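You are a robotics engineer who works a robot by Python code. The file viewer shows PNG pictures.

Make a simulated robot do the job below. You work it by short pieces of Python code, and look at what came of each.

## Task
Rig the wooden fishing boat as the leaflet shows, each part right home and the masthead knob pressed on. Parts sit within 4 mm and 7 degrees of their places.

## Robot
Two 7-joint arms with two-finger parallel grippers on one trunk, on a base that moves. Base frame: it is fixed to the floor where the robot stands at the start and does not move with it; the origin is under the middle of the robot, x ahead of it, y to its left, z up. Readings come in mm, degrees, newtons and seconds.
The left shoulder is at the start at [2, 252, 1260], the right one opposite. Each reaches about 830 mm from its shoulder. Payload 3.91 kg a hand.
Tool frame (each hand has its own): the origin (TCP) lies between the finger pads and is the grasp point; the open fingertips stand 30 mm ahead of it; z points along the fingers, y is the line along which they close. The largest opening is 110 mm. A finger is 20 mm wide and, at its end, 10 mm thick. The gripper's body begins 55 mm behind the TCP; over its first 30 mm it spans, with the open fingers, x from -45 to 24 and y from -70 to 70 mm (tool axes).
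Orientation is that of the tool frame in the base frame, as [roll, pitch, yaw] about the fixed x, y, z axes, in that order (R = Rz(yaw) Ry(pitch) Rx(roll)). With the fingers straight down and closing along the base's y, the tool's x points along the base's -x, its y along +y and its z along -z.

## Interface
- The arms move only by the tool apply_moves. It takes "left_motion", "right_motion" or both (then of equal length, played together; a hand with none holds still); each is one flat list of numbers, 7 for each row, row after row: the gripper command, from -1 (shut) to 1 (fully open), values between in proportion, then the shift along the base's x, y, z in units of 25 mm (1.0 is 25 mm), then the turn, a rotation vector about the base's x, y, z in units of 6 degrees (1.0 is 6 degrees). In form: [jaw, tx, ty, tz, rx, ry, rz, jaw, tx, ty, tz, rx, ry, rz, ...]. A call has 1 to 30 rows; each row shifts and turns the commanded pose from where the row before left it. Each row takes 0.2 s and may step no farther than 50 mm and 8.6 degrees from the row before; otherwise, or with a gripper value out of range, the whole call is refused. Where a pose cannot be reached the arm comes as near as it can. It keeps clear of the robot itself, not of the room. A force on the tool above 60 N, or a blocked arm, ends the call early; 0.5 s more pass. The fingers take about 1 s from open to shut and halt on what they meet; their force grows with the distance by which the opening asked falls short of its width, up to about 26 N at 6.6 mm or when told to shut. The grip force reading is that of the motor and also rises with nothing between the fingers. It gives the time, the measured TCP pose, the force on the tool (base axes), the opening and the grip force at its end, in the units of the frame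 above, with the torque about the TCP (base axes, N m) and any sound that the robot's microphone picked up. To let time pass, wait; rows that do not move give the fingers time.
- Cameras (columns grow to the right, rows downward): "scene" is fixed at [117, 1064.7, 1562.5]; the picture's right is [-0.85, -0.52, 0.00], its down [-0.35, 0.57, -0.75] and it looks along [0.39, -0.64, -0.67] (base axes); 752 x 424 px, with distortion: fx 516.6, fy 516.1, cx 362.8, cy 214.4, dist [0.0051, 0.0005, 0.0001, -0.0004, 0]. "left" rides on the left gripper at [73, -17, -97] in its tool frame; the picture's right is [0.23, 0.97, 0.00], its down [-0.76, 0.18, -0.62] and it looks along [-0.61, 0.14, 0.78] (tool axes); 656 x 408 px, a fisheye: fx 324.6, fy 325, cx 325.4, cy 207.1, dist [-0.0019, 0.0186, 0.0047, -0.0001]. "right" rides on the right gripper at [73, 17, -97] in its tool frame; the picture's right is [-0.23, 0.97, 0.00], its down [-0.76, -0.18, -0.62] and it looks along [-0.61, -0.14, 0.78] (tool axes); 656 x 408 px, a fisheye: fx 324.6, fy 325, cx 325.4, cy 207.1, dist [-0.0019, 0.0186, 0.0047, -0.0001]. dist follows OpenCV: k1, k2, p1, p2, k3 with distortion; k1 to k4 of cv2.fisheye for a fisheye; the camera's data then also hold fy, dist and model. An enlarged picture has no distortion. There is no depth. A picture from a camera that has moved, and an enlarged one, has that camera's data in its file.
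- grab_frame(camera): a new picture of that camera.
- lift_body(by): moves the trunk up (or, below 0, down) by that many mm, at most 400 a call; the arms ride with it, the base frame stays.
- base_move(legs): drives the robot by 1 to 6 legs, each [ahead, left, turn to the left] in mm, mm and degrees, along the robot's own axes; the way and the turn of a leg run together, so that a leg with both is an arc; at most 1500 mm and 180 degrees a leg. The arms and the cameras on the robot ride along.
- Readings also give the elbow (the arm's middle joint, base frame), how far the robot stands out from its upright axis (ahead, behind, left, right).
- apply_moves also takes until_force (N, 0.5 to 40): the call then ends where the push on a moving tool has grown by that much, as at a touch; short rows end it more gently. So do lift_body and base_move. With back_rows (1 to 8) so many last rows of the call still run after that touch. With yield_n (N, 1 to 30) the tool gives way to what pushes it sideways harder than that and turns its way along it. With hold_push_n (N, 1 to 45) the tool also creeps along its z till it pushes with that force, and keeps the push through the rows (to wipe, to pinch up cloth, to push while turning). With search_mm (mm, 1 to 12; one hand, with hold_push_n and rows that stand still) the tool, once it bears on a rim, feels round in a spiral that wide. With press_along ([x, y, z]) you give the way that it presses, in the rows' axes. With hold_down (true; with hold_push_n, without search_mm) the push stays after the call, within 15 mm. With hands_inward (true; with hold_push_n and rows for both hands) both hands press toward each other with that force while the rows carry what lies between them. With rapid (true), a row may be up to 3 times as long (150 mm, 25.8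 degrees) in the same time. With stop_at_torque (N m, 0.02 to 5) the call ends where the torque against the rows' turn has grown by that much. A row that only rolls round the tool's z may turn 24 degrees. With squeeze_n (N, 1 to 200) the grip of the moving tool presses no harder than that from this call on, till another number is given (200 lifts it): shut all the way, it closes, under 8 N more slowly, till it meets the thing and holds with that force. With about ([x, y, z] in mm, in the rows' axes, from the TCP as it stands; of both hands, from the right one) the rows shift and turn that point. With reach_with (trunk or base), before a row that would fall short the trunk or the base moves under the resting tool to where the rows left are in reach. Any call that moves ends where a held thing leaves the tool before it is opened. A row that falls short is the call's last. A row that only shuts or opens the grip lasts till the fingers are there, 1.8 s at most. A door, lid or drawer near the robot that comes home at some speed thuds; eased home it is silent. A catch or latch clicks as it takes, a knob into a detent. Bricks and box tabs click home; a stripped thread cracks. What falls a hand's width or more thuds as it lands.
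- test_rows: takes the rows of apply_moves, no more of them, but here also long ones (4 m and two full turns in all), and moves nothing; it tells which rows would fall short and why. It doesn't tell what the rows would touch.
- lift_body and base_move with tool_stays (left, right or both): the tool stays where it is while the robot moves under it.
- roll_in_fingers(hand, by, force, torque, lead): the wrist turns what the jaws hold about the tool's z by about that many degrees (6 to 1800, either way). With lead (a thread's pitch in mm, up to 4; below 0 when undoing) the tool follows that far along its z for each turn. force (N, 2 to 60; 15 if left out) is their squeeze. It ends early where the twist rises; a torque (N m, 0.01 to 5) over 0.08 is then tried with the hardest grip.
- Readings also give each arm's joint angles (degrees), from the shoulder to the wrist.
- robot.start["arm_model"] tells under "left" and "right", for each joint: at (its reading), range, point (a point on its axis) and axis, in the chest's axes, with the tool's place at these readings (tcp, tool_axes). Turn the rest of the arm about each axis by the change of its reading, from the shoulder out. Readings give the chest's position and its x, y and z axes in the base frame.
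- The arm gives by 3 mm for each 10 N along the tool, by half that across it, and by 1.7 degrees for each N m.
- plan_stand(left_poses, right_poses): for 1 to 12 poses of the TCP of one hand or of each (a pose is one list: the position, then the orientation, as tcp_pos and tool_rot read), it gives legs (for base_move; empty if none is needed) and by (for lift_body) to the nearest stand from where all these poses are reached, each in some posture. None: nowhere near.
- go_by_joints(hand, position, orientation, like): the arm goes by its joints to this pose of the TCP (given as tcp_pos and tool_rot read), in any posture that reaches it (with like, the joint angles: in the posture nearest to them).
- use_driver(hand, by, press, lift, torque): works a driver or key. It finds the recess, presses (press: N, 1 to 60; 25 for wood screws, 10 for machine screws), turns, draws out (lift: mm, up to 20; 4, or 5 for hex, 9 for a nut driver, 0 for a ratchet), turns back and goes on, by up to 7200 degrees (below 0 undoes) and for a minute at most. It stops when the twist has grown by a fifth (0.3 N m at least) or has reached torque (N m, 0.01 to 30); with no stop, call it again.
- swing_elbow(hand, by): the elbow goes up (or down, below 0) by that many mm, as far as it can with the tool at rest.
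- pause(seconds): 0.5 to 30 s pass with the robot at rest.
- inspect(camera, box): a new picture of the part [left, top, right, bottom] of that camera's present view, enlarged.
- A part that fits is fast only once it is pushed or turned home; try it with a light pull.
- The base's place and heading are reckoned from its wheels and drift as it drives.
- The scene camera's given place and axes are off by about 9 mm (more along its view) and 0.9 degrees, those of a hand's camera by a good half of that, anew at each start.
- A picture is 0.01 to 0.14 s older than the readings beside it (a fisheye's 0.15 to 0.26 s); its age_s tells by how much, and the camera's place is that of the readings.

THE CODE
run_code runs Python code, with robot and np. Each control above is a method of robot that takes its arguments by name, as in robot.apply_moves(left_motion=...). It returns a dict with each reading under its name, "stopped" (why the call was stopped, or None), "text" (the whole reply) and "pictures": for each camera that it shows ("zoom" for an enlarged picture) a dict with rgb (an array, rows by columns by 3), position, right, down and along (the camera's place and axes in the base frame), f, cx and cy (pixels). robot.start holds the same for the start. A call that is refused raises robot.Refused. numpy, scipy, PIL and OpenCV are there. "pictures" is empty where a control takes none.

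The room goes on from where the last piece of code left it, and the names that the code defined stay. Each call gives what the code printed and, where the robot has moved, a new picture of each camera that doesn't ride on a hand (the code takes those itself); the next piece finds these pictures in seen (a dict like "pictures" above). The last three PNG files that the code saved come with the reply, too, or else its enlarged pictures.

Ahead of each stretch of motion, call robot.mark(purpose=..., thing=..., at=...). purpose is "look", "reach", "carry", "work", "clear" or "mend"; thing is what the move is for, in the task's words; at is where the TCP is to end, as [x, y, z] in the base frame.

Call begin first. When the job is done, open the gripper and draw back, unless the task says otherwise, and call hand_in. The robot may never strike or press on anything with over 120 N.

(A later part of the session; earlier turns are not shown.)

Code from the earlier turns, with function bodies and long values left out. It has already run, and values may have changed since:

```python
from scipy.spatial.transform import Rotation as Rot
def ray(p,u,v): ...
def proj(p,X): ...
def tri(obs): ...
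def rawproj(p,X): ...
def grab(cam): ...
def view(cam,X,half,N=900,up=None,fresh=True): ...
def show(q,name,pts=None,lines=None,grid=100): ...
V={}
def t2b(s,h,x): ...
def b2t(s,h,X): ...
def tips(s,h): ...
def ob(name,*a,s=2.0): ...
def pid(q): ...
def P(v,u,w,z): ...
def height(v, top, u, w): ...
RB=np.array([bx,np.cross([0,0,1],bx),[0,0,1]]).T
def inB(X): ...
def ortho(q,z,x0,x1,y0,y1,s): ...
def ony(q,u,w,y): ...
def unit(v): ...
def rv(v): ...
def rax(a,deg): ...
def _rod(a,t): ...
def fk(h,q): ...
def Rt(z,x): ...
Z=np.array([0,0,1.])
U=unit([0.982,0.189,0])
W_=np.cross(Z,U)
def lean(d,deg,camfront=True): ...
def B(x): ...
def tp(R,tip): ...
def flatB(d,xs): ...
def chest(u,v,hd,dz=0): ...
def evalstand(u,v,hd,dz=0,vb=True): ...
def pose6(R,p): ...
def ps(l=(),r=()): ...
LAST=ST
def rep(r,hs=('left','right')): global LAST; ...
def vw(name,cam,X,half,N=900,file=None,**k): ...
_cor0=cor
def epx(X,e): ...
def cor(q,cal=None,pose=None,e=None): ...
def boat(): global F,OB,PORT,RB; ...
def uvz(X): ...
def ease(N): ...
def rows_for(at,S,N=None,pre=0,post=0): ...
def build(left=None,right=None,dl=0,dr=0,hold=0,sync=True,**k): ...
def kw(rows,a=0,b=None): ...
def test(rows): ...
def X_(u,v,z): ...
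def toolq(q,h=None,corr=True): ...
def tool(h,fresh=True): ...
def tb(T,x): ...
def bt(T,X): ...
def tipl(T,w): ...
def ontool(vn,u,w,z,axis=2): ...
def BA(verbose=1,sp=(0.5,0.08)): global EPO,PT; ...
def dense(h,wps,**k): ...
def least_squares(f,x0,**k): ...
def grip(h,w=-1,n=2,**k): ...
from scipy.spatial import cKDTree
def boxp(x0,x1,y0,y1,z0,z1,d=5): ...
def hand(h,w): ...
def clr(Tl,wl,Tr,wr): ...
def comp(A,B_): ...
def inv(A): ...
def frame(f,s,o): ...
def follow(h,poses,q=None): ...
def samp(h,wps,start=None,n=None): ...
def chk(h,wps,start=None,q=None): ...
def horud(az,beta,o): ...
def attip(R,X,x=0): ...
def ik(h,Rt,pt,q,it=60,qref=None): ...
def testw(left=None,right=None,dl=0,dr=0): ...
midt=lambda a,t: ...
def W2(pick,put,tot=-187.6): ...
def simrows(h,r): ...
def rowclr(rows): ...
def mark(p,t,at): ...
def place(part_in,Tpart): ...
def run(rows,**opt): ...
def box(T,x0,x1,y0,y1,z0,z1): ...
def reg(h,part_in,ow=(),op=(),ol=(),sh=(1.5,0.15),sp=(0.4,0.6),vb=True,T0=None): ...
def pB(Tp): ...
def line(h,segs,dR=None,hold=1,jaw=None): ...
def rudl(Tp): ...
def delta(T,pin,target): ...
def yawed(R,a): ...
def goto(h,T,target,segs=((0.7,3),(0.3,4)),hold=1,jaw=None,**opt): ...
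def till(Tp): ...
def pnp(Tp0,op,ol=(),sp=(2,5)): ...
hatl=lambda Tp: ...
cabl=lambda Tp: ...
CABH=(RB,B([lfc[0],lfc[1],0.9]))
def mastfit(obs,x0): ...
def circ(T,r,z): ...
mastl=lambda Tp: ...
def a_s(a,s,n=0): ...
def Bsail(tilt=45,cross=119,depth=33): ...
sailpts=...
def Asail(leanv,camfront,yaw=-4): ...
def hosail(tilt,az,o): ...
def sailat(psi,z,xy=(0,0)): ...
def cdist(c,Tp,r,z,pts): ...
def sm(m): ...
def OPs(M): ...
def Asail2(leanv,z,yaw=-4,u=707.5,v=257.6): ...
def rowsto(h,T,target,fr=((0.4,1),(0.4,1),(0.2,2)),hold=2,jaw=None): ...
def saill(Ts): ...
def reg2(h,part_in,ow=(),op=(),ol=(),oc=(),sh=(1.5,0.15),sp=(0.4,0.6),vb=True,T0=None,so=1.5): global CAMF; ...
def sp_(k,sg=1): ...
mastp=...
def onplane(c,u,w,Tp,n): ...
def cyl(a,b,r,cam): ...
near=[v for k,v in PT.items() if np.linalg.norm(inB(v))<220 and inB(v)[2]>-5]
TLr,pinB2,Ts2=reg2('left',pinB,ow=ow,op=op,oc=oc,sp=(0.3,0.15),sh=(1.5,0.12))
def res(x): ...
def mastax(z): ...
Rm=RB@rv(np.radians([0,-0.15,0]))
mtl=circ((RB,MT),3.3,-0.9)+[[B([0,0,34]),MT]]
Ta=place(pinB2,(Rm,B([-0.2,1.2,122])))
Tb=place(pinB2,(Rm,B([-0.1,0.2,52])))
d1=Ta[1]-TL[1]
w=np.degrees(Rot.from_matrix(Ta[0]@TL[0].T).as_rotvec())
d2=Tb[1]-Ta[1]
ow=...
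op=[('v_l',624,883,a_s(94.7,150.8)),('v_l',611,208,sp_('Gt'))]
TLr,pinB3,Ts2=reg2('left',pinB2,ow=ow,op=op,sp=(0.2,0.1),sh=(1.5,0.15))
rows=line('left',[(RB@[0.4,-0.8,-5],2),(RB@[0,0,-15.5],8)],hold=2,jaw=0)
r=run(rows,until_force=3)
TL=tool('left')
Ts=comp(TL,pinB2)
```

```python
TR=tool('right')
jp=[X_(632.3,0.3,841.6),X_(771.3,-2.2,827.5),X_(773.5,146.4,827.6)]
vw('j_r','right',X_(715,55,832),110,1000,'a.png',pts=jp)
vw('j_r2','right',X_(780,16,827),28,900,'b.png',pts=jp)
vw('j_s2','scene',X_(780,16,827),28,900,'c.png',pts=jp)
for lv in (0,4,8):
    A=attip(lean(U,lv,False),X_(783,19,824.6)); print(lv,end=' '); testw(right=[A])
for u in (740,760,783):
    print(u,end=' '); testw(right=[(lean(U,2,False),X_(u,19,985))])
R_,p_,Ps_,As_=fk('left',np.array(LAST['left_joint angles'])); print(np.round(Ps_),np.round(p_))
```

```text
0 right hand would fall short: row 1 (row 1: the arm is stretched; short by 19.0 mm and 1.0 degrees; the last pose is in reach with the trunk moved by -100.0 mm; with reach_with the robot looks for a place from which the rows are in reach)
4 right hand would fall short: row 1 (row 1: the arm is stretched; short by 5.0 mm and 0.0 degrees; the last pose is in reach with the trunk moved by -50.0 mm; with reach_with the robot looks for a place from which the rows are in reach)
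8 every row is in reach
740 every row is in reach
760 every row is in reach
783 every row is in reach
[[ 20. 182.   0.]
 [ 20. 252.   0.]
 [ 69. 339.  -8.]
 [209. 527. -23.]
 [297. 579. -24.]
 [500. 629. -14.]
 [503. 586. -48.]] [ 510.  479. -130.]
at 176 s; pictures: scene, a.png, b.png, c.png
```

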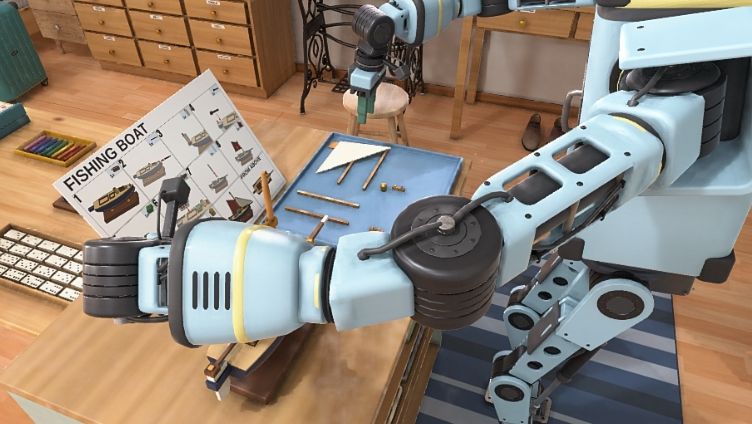

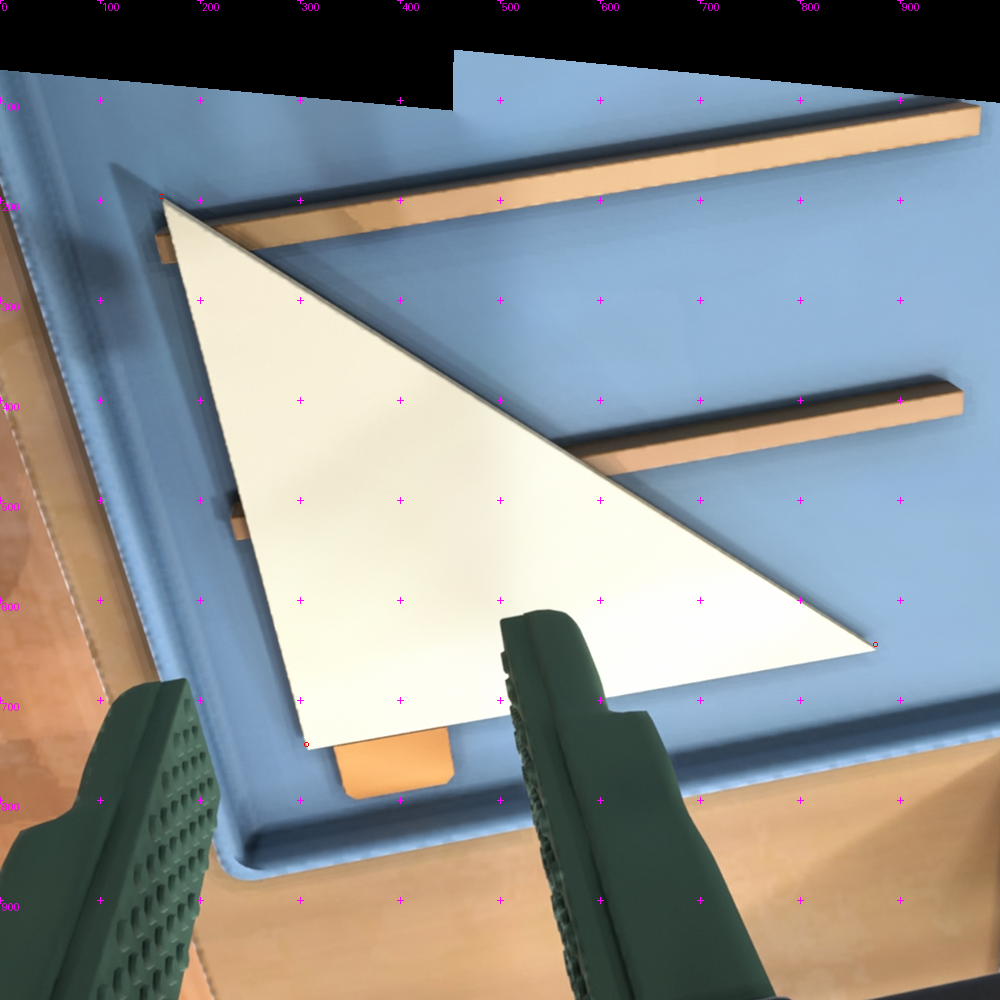

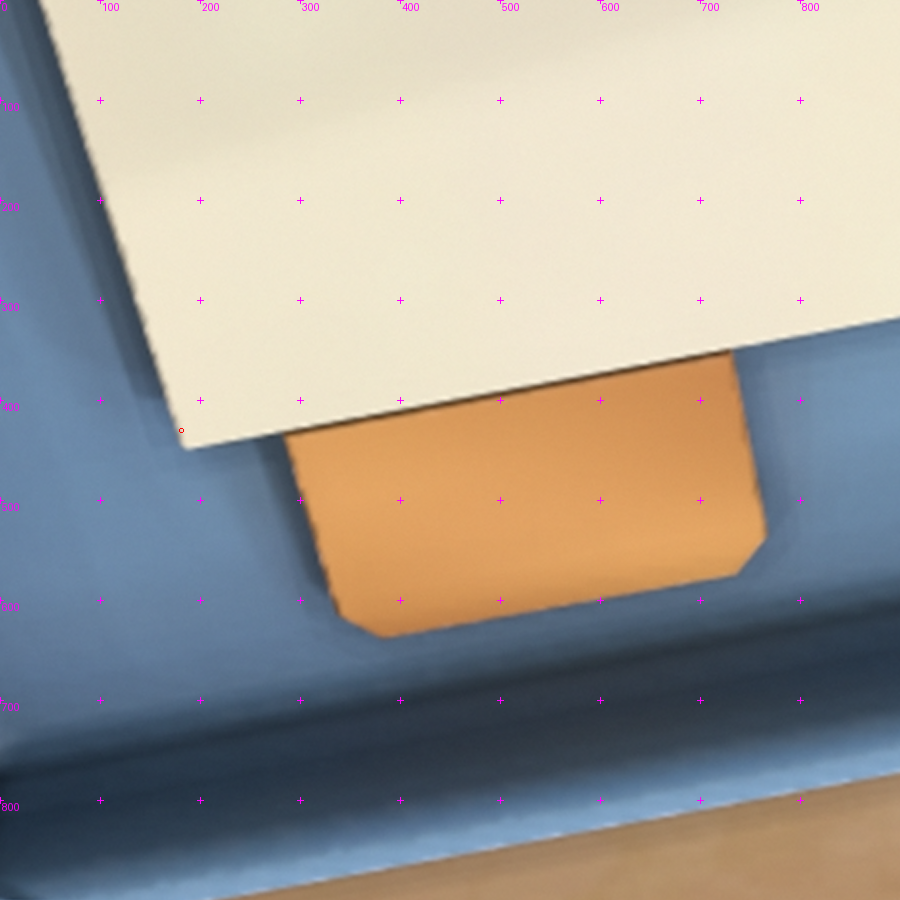

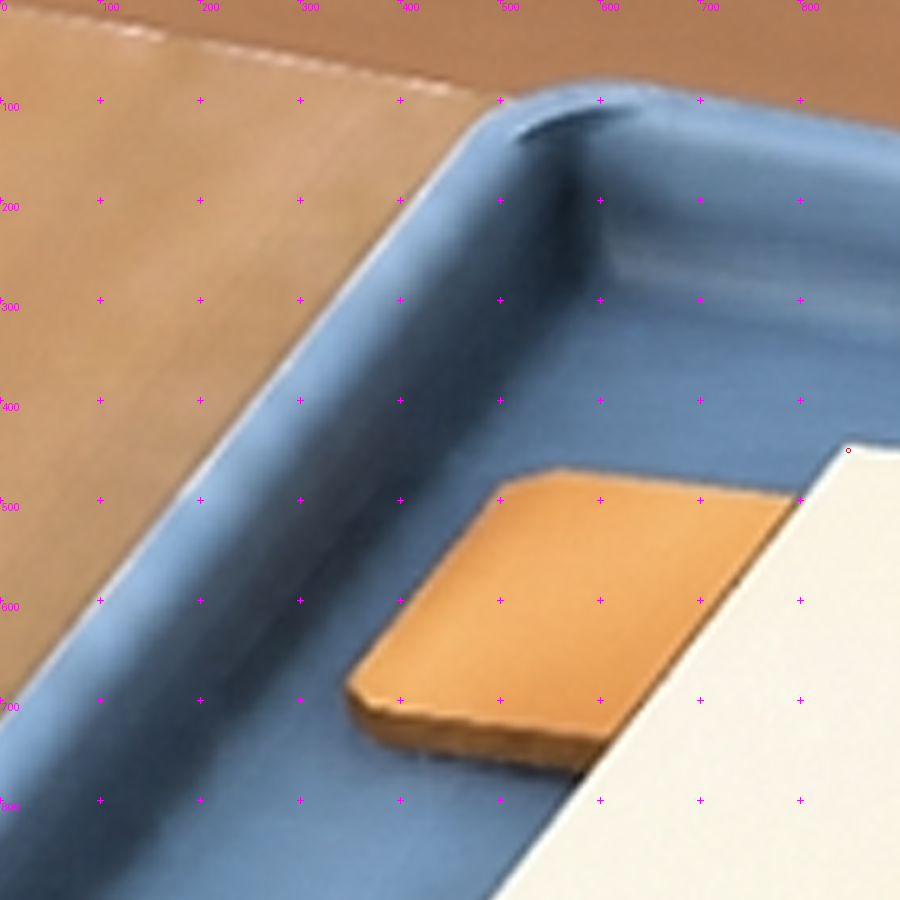

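```python
FT=lambda v,u,w,z: uvz(P(v,u,w,z))
# jib frame in the tray from the right and scene views
cr=cor(V['j_r2']); cs2=cor(V['j_s2'])
for nm,a,b in (('clew',(186,450),(846,443)),('tab root aft',(286,434),(797,497)),('tab root fwd',(731,350),(610,738)),('ch1',(342,614),(560,469)),('ch2',(385,638),(503,484)),('ch3',(737,574),(345,683)),('ch4',(767,539),(370,705))):
    X,e=tri([(cr,*a),(cs2,*b)]); print(nm,np.round(uvz(X),1),e)
J0=frame(rax(Z,-0.9)@W_,rax(Z,-0.9)@(-U*np.cos(np.radians(5.8))+Z*np.sin(np.radians(5.8))),X_(772.7,18.9,826.0))
JH,JC,JT=np.array([-21,0,140.]),np.array([-21,0,0.]),np.array([127.6,0,0])
jibpts=np.array([JC+a*(JT-JC)+b*(JH-JC) for a in np.linspace(0,1,31) for b in np.linspace(0,1,31) if a+b<=1.001]+[[x,0,z] for x in np.linspace(-14.5,14.5,7) for z in np.linspace(-19,0,5)])
def Bjib(t=40,tip=(40,36)):
    t=np.radians(t); z=np.array([-np.sin(t),0,-np.cos(t)]); x=np.array([-np.cos(t),0,np.sin(t)]); return Rt(z,x),np.array([tip[0],0,tip[1]])-30*z
def hojib(tilt,az,o): return frame(rax(Z,az)@W_,rax(Z,az)@(-U*np.cos(np.radians(tilt))+Z*np.sin(np.radians(tilt))),X_(*o))
Aj=attip(lean(rax(Z,-0.9)@U,9,False),X_(784.3,18.7,824.5))
pinAj=comp(inv(Aj),J0); B_in_j=Bjib()
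HJ=hojib(13,0,(665,140,985)); Ahj=place(pinAj,HJ); Bhj=comp(HJ,B_in_j); Bfar=(Bhj[0],Bhj[1]-Bhj[0][:,2]*100)
print('clr',clr(Bhj,16,Ahj,40),uvz(Bhj[1]),uvz(Bfar[1]))
TL=tool('left'); Lb=(TL[0],TL[1]-TL[0][:,2]*45); Lc=(TL[0],Lb[1]-U*110-W_*60+Z*10)
JB=lambda z,x=37: (RB,B([x,0,z]))
Tj=comp(JB(45),B_in_j)
for nm,mid in (('mid A',(Rt(U*0.85-Z*0.52,Z),X_(620,310,1070))),('mid B',(Rt(U*0.85-Z*0.52,-Z),X_(620,310,1070)))):
    print(nm); testw(left=[Lb,Lc,Bfar,Bhj,mid,Tj,comp(JB(18),B_in_j)])
testw(right=[Aj,(Aj[0],Aj[1]+Z*30-U*10),Ahj])
```

```text
clew [771.7  -2.  828.4] [0.41, 0.41]
tab root aft [772.3   4.4 828.1] [0.33, 0.33]
tab root fwd [772.8  33.  828. ] [0.3, 0.3]
ch1 [788.6   4.3 826.9] [0.39, 0.39]
ch2 [791.6   6.6 826.5] [0.41, 0.41]
ch3 [792.1  30.3 826.3] [0.44, 0.44]
ch4 [789.3  32.7 826.8] [0.42, 0.42]
clr 25.614730300227464 [607.53 199.28 998.27] [ 532.89  263.56 1015.5 ]
mid A
left hand would fall short: row 5, 6, 7 (row 5: the arm would meet the robot's body; short by 34.0 mm and 26.0 degrees; another posture of the arm reaches the last pose; with reach_with the robot looks for a place from which the rows are in reach)
mid B
every row is in reach
every row is in reach
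at 176 s; pictures: scene
```

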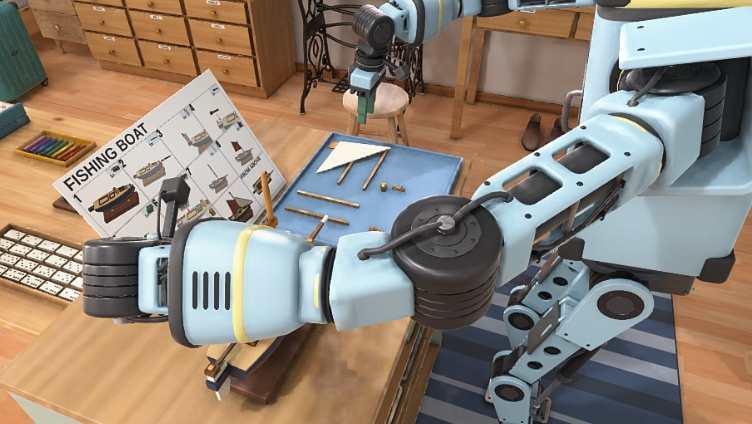

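```python
SAILH=sailat(0,34.3); sailw=tb(SAILH,sailpts); rig=np.vstack([sailw,mastp,[B([x,0,8]) for x in range(55,172,5)]])
rows=build(left=[(Lb[0],Lb[1],18,25),(Lc[0],Lc[1],18),(Bfar[0],Bfar[1],18)],hold=1)
rows['left'][:,0]=18/55-1
rows['left']=np.vstack([[18/55-1,0,0,0,0,0,0]]*2+[rows['left']])
test(rows); S=rowclr(rows)
print('left-rig',[round(cKDTree(tb(s[:2],hand('left',s[2]))).query(rig)[0].min()) for s in S['left']])
print('left lowest',[round(tb(s[:2],hand('left',s[2]))[:,2].min()) for s in S['left']])
print([np.round(uvz(s[1])).tolist() for s in S['left']])
```

```text
21 rows: every row is in reach
hand clearance [521, 521, 527, 542, 542, 536, 521, 502, 478, 448, 416, 384, 353, 322, 291, 260, 230, 202, 178, 170, 170]
left-rig [9, 9, 9, 6, 1, 19, 45, 51, 44, 42, 53, 51, 54, 69, 90, 118, 129, 141, 139, 140, 140]
left lowest [1049, 1049, 1053, 1066, 1074, 1080, 1082, 1081, 1075, 1066, 1055, 1045, 1033, 1017, 1003, 988, 975, 962, 953, 950, 950]
[[644.0, 645.0, 1075.0], [644.0, 645.0, 1075.0], [644.0, 651.0, 1080.0], [642.0, 665.0, 1092.0], [625.0, 665.0, 1100.0], [602.0, 657.0, 1106.0], [573.0, 640.0, 1109.0], [552.0, 618.0, 1108.0], [539.0, 591.0, 1104.0], [535.0, 560.0, 1096.0], [534.0, 527.0, 1087.0], [534.0, 494.0, 1078.0], [534.0, 461.0, 1069.0], [534.0, 428.0, 1060.0], [534.0, 395.0, 1051.0], [533.0, 362.0, 1042.0], [533.0, 329.0, 1033.0], [533.0, 297.0, 1024.0], [533.0, 272.0, 1018.0], [533.0, 264.0, 1016.0], [533.0, 264.0, 1016.0]]
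at 176 s; pictures: scene
```

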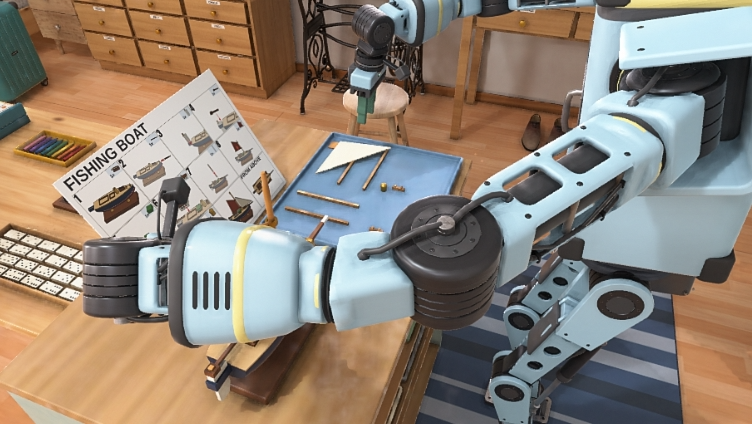

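```python
Lb=(TL[0],TL[1]-TL[0][:,2]*85); Lc=(TL[0],Lb[1]-U*125-W_*70-Z*10)
rows=build(left=[(Lb[0],Lb[1],18,28),(Lc[0],Lc[1],18),(Bfar[0],Bfar[1],18)],hold=1)
rows['left'][:,0]=18/55-1
rows['left']=np.vstack([[18/55-1,0,0,0,0,0,0]]*2+[rows['left']])
test(rows); S=rowclr(rows)
print('left-rig',[round(cKDTree(tb(s[:2],hand('left',s[2]))).query(rig)[0].min()) for s in S['left']])
print([np.round(uvz(s[1])).tolist() for s in S['left']])
```

```text
22 rows: every row is in reach
hand clearance [521, 521, 528, 550, 568, 574, 568, 553, 535, 512, 481, 446, 410, 375, 340, 305, 271, 238, 205, 179, 170, 170]
left-rig [9, 9, 9, 10, 25, 31, 33, 53, 72, 71, 60, 57, 68, 60, 70, 87, 113, 129, 140, 140, 140, 140]
[[644.0, 645.0, 1075.0], [644.0, 645.0, 1075.0], [644.0, 652.0, 1080.0], [645.0, 673.0, 1096.0], [642.0, 690.0, 1111.0], [628.0, 695.0, 1120.0], [606.0, 689.0, 1123.0], [574.0, 672.0, 1121.0], [547.0, 650.0, 1118.0], [530.0, 624.0, 1112.0], [523.0, 591.0, 1103.0], [524.0, 555.0, 1094.0], [525.0, 519.0, 1084.0], [526.0, 482.0, 1074.0], [527.0, 446.0, 1064.0], [528.0, 409.0, 1055.0], [529.0, 373.0, 1045.0], [531.0, 336.0, 1035.0], [532.0, 300.0, 1025.0], [533.0, 273.0, 1018.0], [533.0, 264.0, 1016.0], [533.0, 264.0, 1016.0]]
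at 176 s; pictures: scene
```

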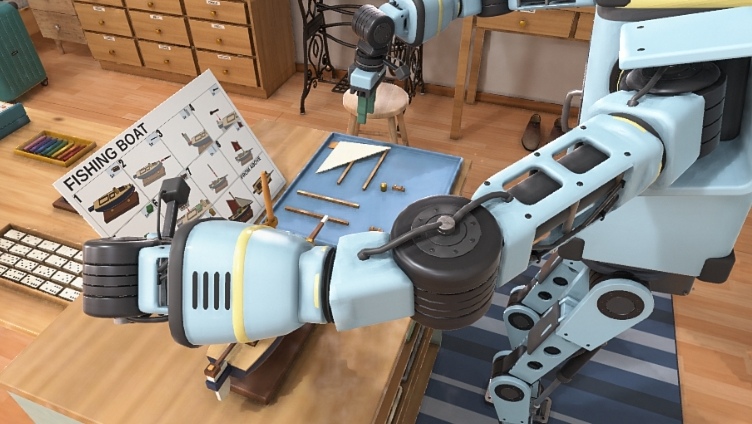

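```python
mark('clear','mainsail',Bfar[1])
r=run(rows)
vw('x_s','scene',B([-50,0,110]),135,1000,'a.png',lines=saill(SAILH)+mtl,pts=near)
vw('x_s2','scene',B([-115,0,38]),25,900,'b.png',lines=saill(SAILH))
vw('x_s3','scene',B([15,0,25]),35,900,'c.png',lines=saill(SAILH),pts=near)
```

```text
t 181.8 stopped None
  left [ 473.9  359.8 1017.5] [-100.    -8.2 -118.3] F [0.5 0.2 0.5] w 18.4 g 0.0 q [ 15.  46. -47. 134. -10. -29. 146.]
   ["left joints allow a turn about the tool's z of: [360.0, -110.0]", 'stops so far: 1']
at 182 s; pictures: scene, a.png, b.png, c.png
```

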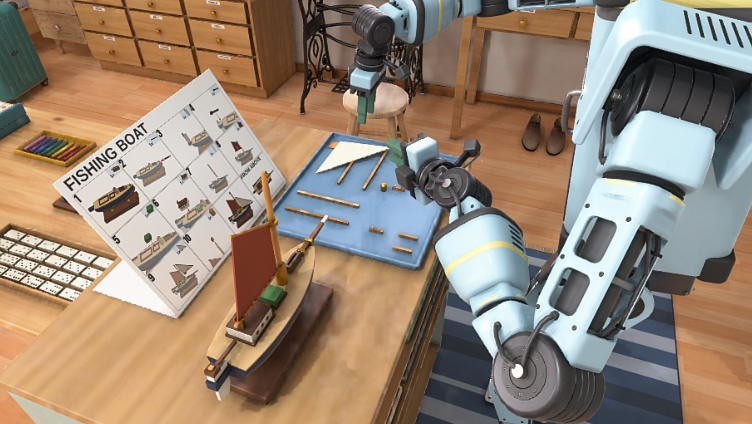

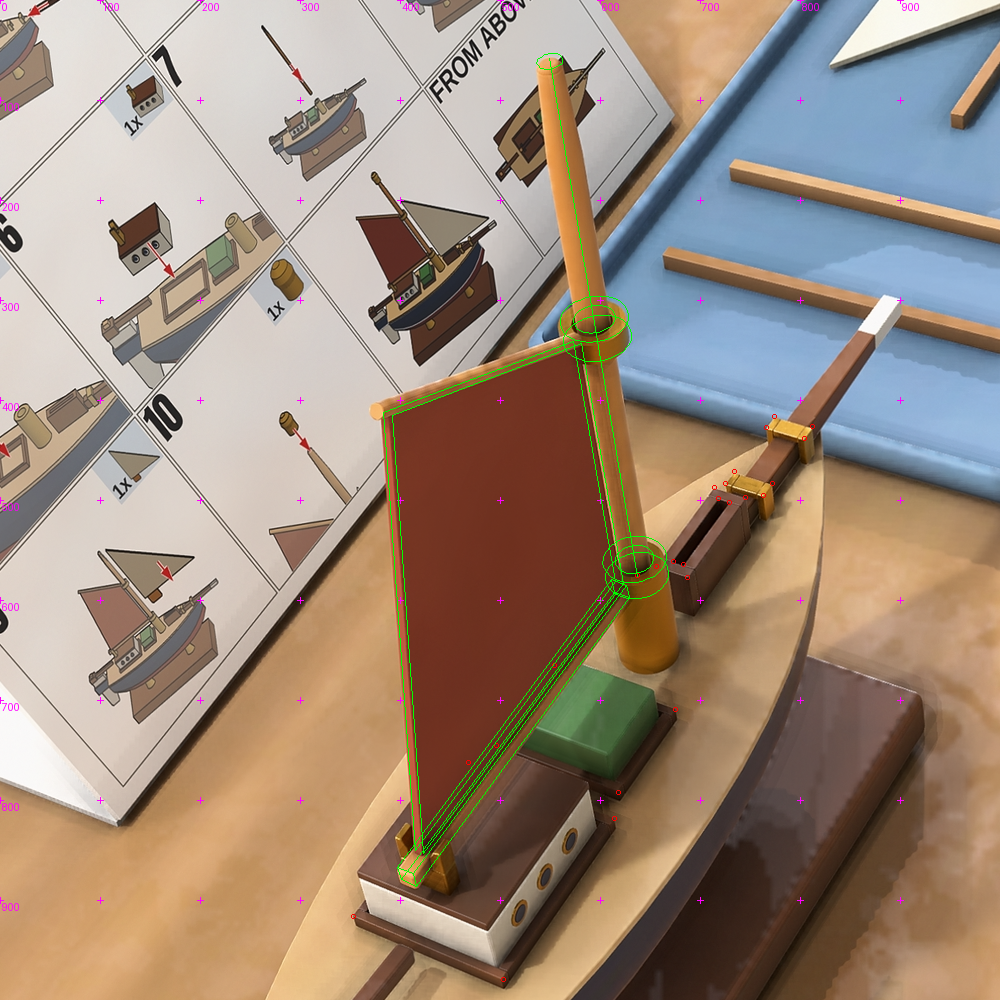

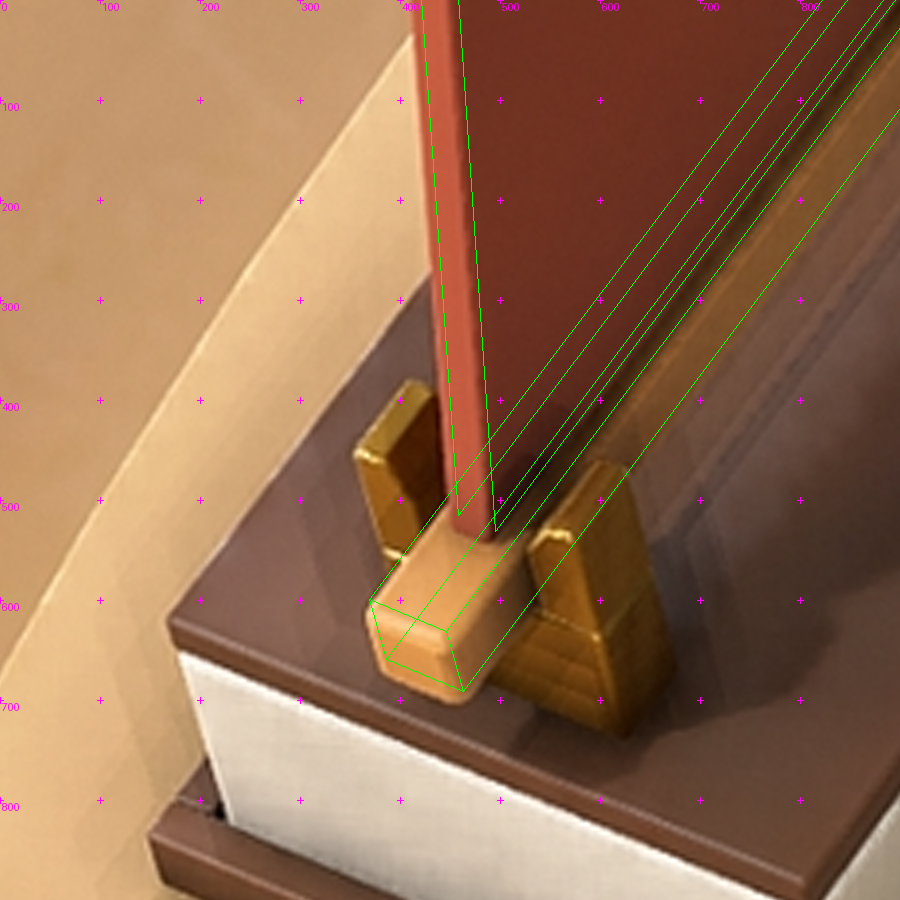

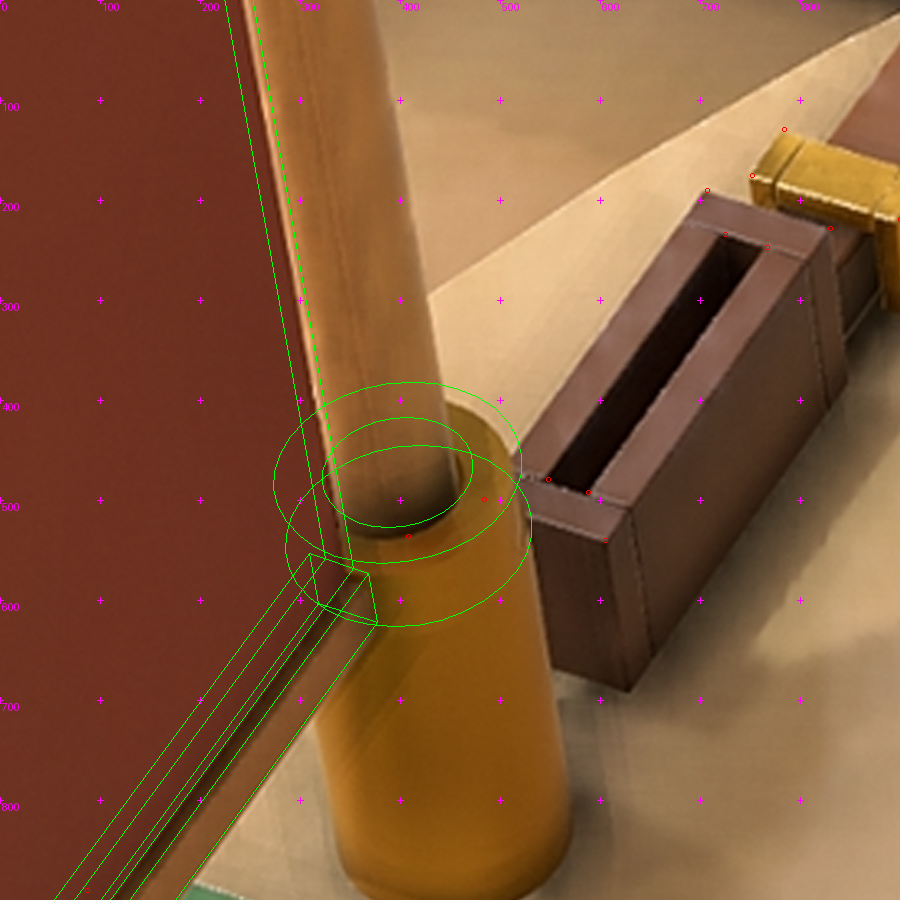

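```python
Ajp=(Aj[0],Aj[1]-Aj[0][:,2]*14); Ajm=(Aj[0],Aj[1]-Aj[0][:,2]*50)
rows=build(right=[(Ajm[0],Ajm[1],39),(Ajp[0],Ajp[1],39,25)],hold=2)
test(rows); S=rowclr(rows); print([np.round(uvz(s[1])).tolist() for s in S['right']])
mark('reach','jib',Aj[1])
r=run(rows)
JM=dict(t=1.5,tt=1.3)
def jibl(Tj):
    L=[tb(Tj,[JC+[0,y,0],JT+[0,y,0],JH+[0,y,0],JC+[0,y,0]]) for y in (-JM['t'],JM['t'])]
    L+=[tb(Tj,[[-14.3,y,0],[-14.3,y,-16.4],[-11.9,y,-19.4],[11.9,y,-19.4],[14.3,y,-16.4],[14.3,y,0]]) for y in (-JM['tt'],JM['tt'])]
    return L
TR=tool('right')
vw('k_r','right',X_(780,18,829),36,1000,'a.png',lines=jibl(J0)+tipl(TR,39))
vw('k_s','scene',X_(780,18,834),36,1000,'b.png',lines=jibl(J0)+tipl(TR,39))
vw('k_r2','right',X_(730,55,832),110,1000,'c.png',lines=jibl(J0))
```

```text
8 rows: every row is in reach
hand clearance [173, 180, 189, 199, 204, 205, 205, 205]
[[698.0, 24.0, 954.0], [726.0, 22.0, 934.0], [751.0, 20.0, 913.0], [771.0, 19.0, 891.0], [776.0, 19.0, 874.0], [777.0, 19.0, 868.0], [777.0, 19.0, 868.0], [777.0, 19.0, 868.0]]
t 183.5 stopped None
  right [761.1 164.8 870.5] [ 179.8    9.2 -170.2] F [ 0.3  0.  -0.4] w 38.5 g 0.1 q [ 75.   9. -81.  39.  67. -69.  33.]
   ["right joints allow a turn about the tool's z of: [140.0, -200.0]", 'stops so far: 1']
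at 184 s; pictures: scene, a.png, b.png, c.png
```

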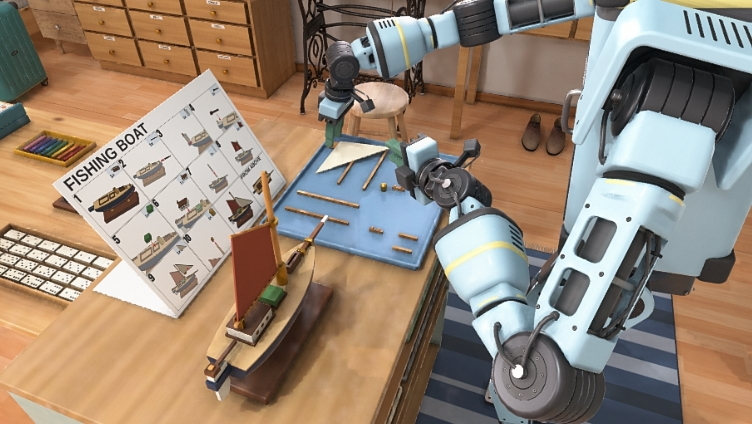

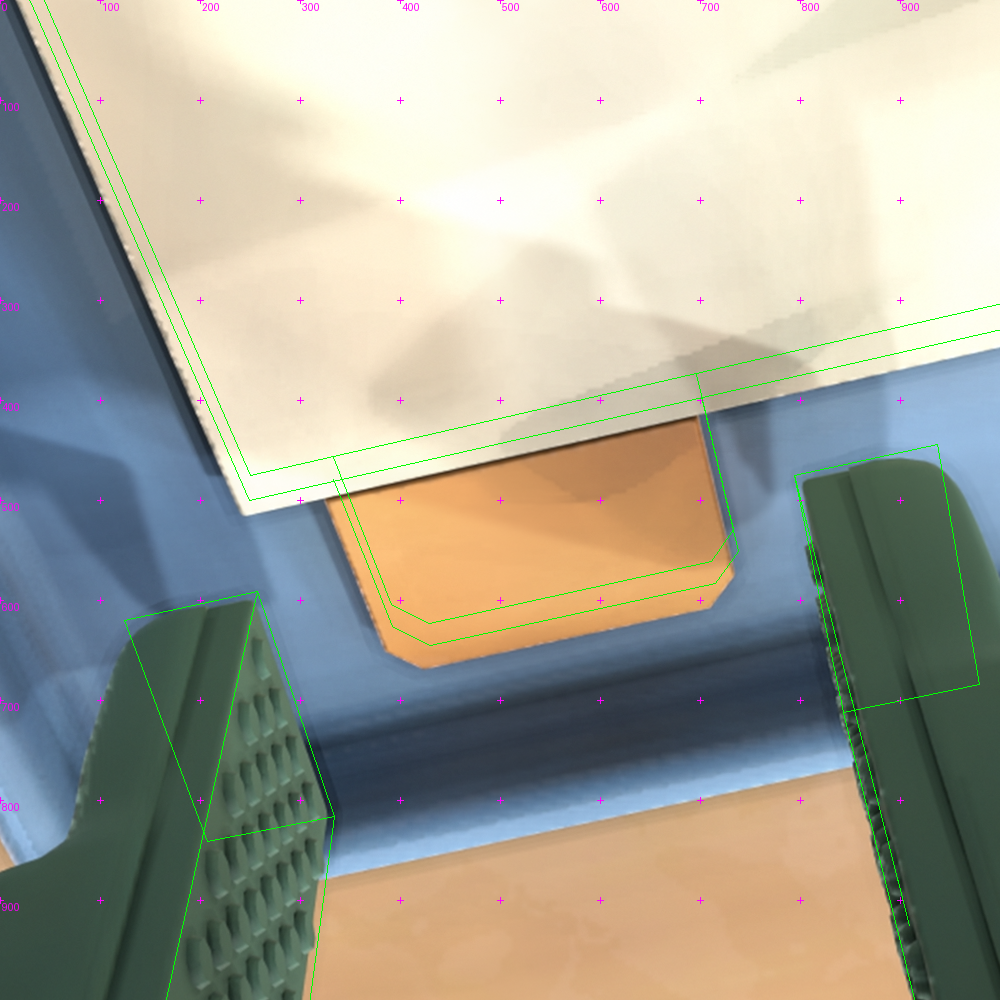

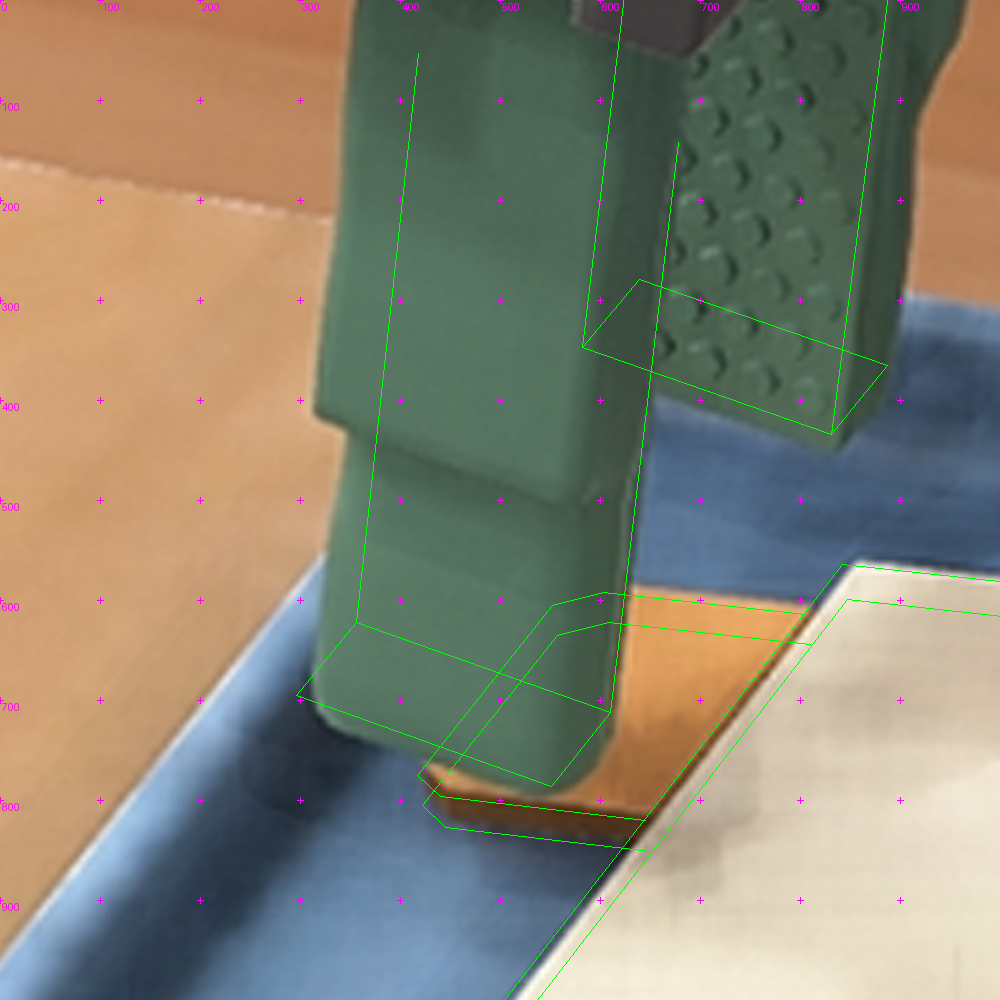

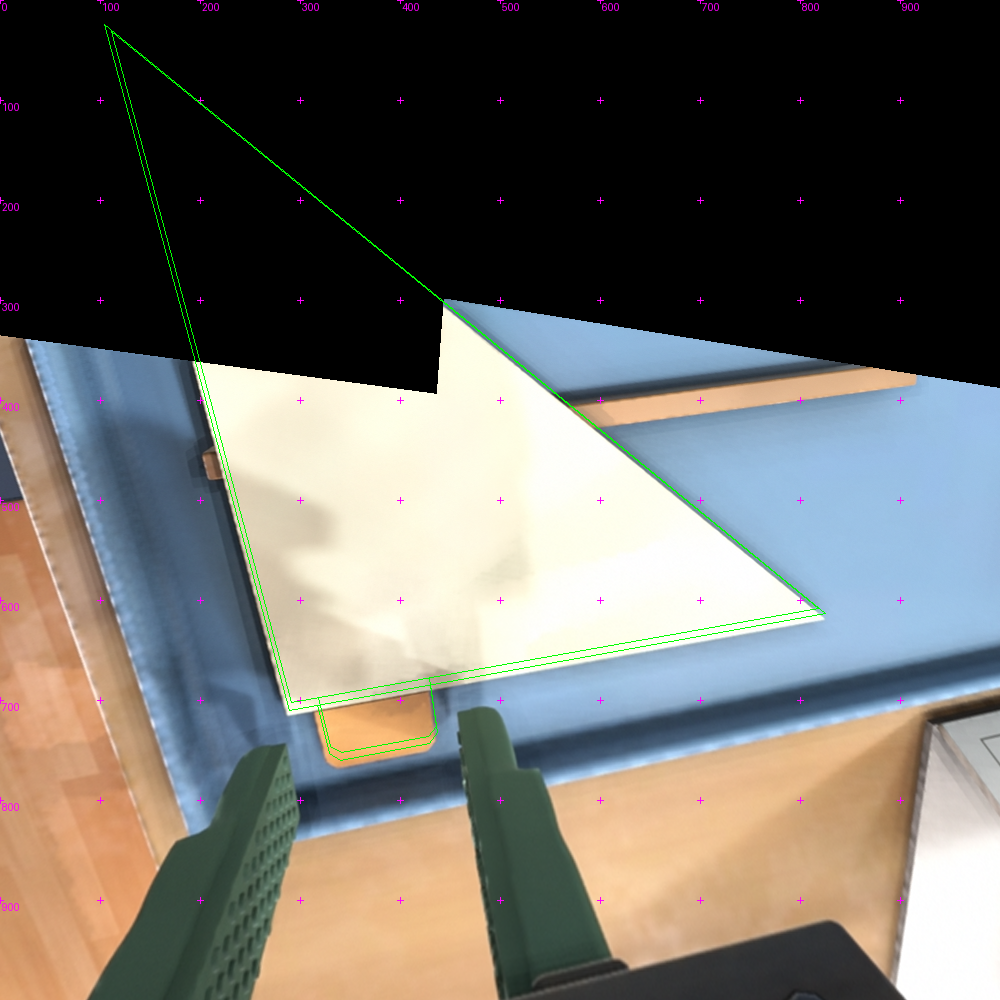

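```python
vw('k_sh','scene',tb(J0,JH),20,800,'a.png',lines=jibl(J0))
vw('k_st','scene',tb(J0,JT),20,800,'b.png',lines=jibl(J0))
vw('k_rt','right',tb(J0,JT),20,800,'c.png',lines=jibl(J0))
```

```text
at 184 s; pictures: a.png, b.png, c.png
```

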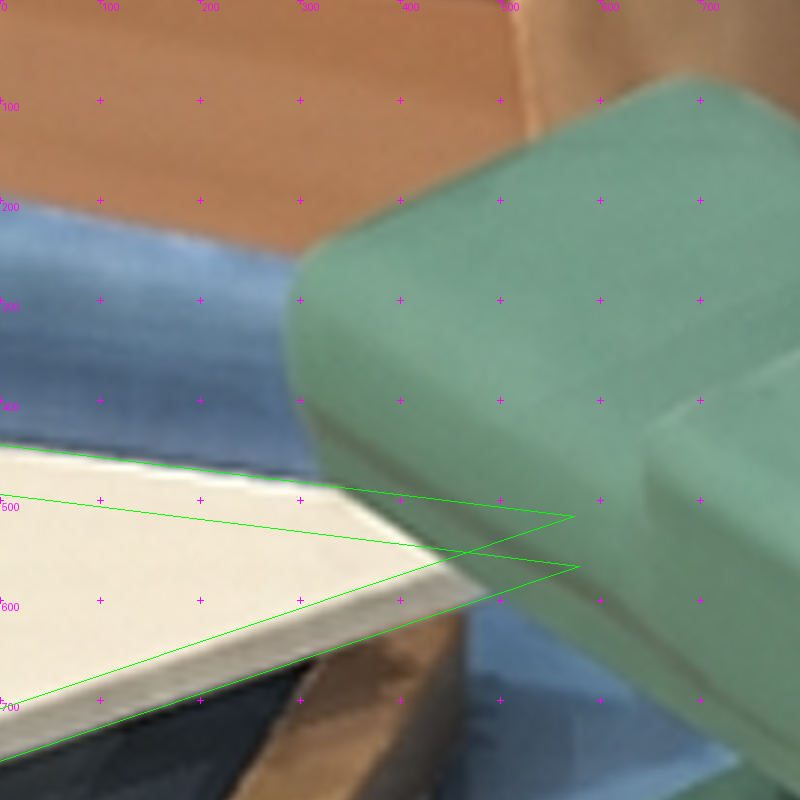

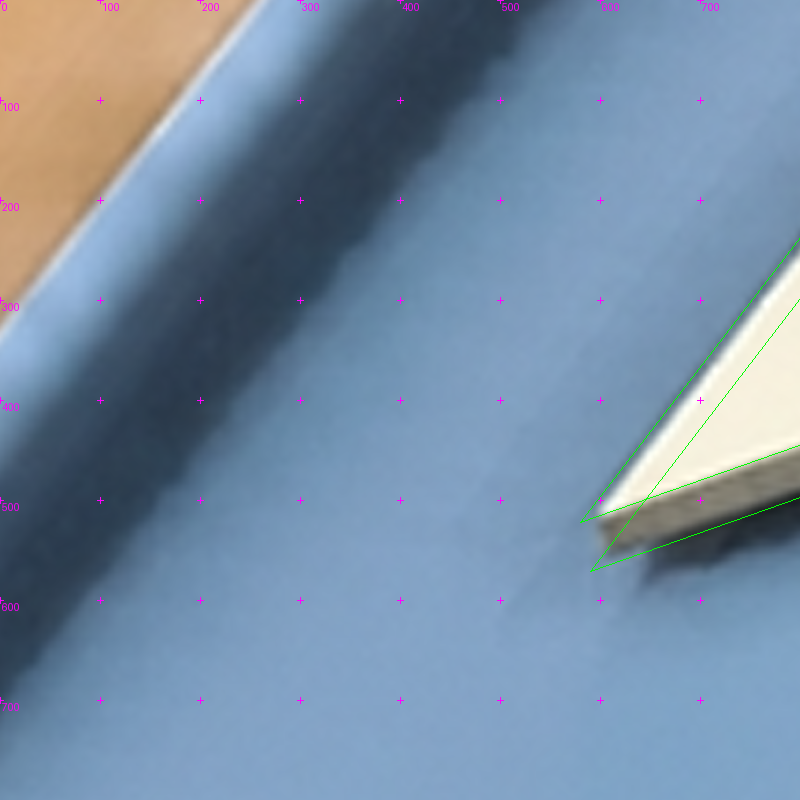

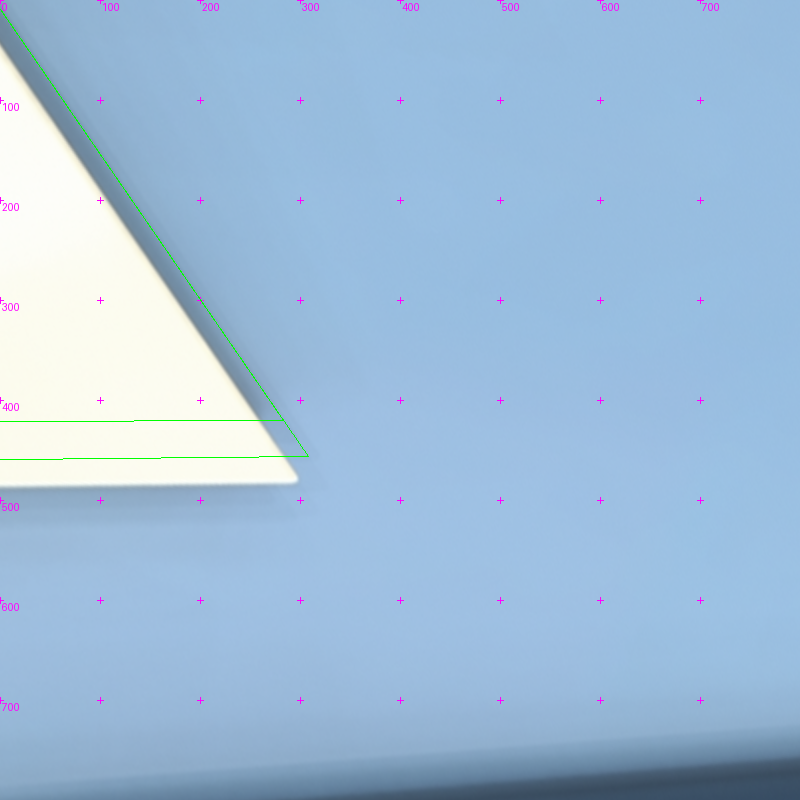

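```python
jn=['xc','xt','xh','zh','t','tt','hw','l1','l2','hw2']; j0=np.array([-21,127.2,-21,140,1.25,1.25,14.3,16.4,19.4,11.9])
def jpt(k,sg,D):
    t=sg*D['t']; tt=sg*D['tt']
    return np.array({'C':[D['xc'],t,0],'T':[D['xt'],t,0],'H':[D['xh'],t,D['zh']],'ra':[-D['hw'],tt,0],'rf':[D['hw'],tt,0],'a1':[-D['hw'],tt,-D['l1']],'a2':[-D['hw2'],tt,-D['l2']],'f2':[D['hw2'],tt,-D['l2']],'f1':[D['hw'],tt,-D['l1']]}[k],float)
JO=[('j_r2',186,450,'C',-1),('j_r2',286,434,'ra',-1),('j_r2',731,350,'rf',-1),('j_r2',342,614,'a1',-1),('j_r2',385,638,'a2',-1),('j_r2',737,574,'f2',-1),('j_r2',767,539,'f1',-1),
('j_r',164,199,'H',-1),('j_r',877,650,'T',-1),('j_r',308,749,'C',-1),
('j_s2',846,443,'C',-1),('j_s2',797,497,'ra',-1),('j_s2',610,738,'rf',-1),('j_s2',560,469,'a1',-1),('j_s2',503,484,'a2',-1),('j_s2',345,683,'f2',-1),('j_s2',370,705,'f1',-1),('j_s2',378,741,'f1',1),
('k_r',245,516,'C',-1),('k_r',327,500,'ra',-1),('k_r',698,416,'rf',-1),('k_r',386,649,'a1',-1),('k_r',424,669,'a2',-1),('k_r',710,608,'f2',-1),('k_r',733,577,'f1',-1),
('k_rt',300,483,'T',-1),('k_st',597,521,'T',-1),('k_st',605,561,'T',1),('k_s',857,558,'C',-1)]
JL=[('k_sh',100,456,('C',-1),('H',-1)),('k_sh',320,484,('C',-1),('H',-1)),('k_sh',100,685,('T',-1),('H',-1)),('k_sh',430,573,('T',-1),('H',-1)),('k_sh',100,728,('T',1),('H',1)),('k_sh',450,608,('T',1),('H',1)),('k_r2',445,305,('T',-1),('H',-1)),('k_r2',194,365,('C',-1),('H',-1))]
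Tk=toolq(V['k_r'],'right',corr=False); Tj_=toolq(V['j_r'],'right',corr=False); wv=38.5/2
FO=[('k_s',835,450,[9.4,-wv-0.4,29.8])]
FLn=[('k_s',660,396,[-9,-wv,30],[9,-wv,30]),('k_s',400,752,[-9,wv+8,30],[9,wv+8,30])]
def unj(x):
    Tp=comp(J0,(rv(np.radians(x[3:6])),x[:3])); D=dict(zip(jn,j0+x[18:]))
    def cam(v):
        p=_cor0(V[v],None,{})
        if V[v]['cam']=='right':
            e,T0=(x[6:12],Tk) if v[0]=='k' else (x[12:18],Tj_); dR=rv(np.radians(e[3:]))
            p.update(position=T0[1]+e[:3]+dR@(p['position']-T0[1]),right=dR@p['right'],down=dR@p['down'],along=dR@p['along'])
        return p
    return Tp,D,cam,(rv(np.radians(x[9:12]))@Tk[0],Tk[1]+x[6:9])
def ldist(c,a,b,p):
    A_,B2=proj(c,a),proj(c,b); d=unit(B2-A_); e=np.array(p)-A_; return d[0]*e[1]-d[1]*e[0]
def res(x):
    Tp,D,cam,Th=unj(x); r=[]
    for v,u,w,k,sg in JO: r.append((proj(cam(v),tb(Tp,jpt(k,sg,D)))-[u,w])/(1.2 if v=='j_r' else 3))
    for v,u,w,a,b in JL: r.append([ldist(cam(v),tb(Tp,jpt(*a,D)),tb(Tp,jpt(*b,D)),(u,w))/2.5])
    for v,u,w,p in FO: r.append((proj(cam(v),tb(Th,p))-[u,w])/6)
    for v,u,w,a,b in FLn[:1]: r.append([ldist(cam(v),tb(Th,a),tb(Th,b),(u,w))/4])
    r+=[x[:6]/[2,2,2,1,1,1],x[6:12]/[1.5,1.5,1.5,.2,.2,.2],x[12:18]/[1.5,1.5,1.5,.2,.2,.2],x[18:]/2]
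    return np.concatenate(r)
s=least_squares(res,np.zeros(28),loss='soft_l1',f_scale=2); J1,JD,_,TRr=unj(s.x)
print(s.x[:18],{k:round(float(v),2) for k,v in JD.items()},np.round(s.fun[:-28]*3).astype(int).tolist())
JC,JT,JH=jpt('C',0,JD),jpt('T',0,JD),jpt('H',0,JD); JM=dict(t=JD['t'],tt=JD['tt'])
for k,sg in (('rf',-1),('rf',1),('f1',-1),('f1',1),('f2',1),('T',1),('H',1)): print(k,sg,np.round(uvz(tb(J1,jpt(k,sg,JD))),2))
print('tip centre now',uvz(tb(TRr,[0,0,30])))
```

```text
[-0.07 -0.78  1.02 -0.14  0.13  0.24 -1.23  0.32 -1.19  0.02  0.05  0.18 -0.29  0.05 -0.86 -0.09  0.    0.09] {'xc': -20.84, 'xt': 127.35, 'xh': -20.73, 'zh': 139.96, 't': 1.23, 'tt': 1.3, 'hw': 14.23, 'l1': 16.84, 'l2': 19.72, 'hw2': 11.85} [0, 1, 2, -1, 0, 1, -1, 1, 0, 0, 1, 0, 1, -2, -1, -1, -3, 1, 0, 2, -2, 0, 4, -1, 6, -2, -1, 0, 0, 0, 0, -1, 1, 2, -1, 1, -2, 2, -1, -1, -2, 0, 1, 2, 0, 0, 1, -1, 1, -1, 1, 0, -1, 0, -1, 0, -3, 2, -1, -1, 2, 0, 2, -1, -1, 0, 1, -1, 2]
rf -1 [772.14  33.08 828.11]
rf 1 [771.89  33.07 825.52]
f1 -1 [788.9   32.78 826.45]
f1 1 [788.64  32.77 823.86]
f2 1 [791.47  30.34 823.59]
T 1 [773.87 146.18 825.1 ]
H 1 [632.02   0.62 839.56]
tip centre now [781.18  19.33 840.31]
at 184 s; pictures: none, as the robot has not moved
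```

```python
Aj2=attip(lean(rax(Z,-1.0)@U,9,False),X_(783.9,18.75,826.0))
rows=rowsto('right',TRr,Aj2,fr=((0.6,2),(0.4,3)),hold=2,jaw=37); test(rows)
r=run(rows,until_force=4)
TR=tool('right'); print(uvz(tb(TR,[0,0,30])),r.get('right_mean force'))
vw('l_r','right',X_(780,18,827),32,1000,'a.png',lines=jibl(J1)+tipl(TR,r['right_gripper_width']))
vw('l_s','scene',X_(780,18,830),32,1000,'b.png',lines=jibl(J1)+tipl(TR,r['right_gripper_width']))
```

```text
7 rows: every row is in reach
t 185.1 stopped None
  right [763.8 165.7 856.9] [ 179.9    9.3 -170.3] F [ 0.1 -0.2  0.4] w 36.5 g 0.0 q [ 74.   6. -80.  33.  67. -66.  30.]
   ["right joints allow a turn about the tool's z of: [140.0, -200.0]", 'stops so far: 1']
[786.24  18.29 827.19] [0.48, 0.34, 0.0]
at 185 s; pictures: scene, a.png, b.png
```

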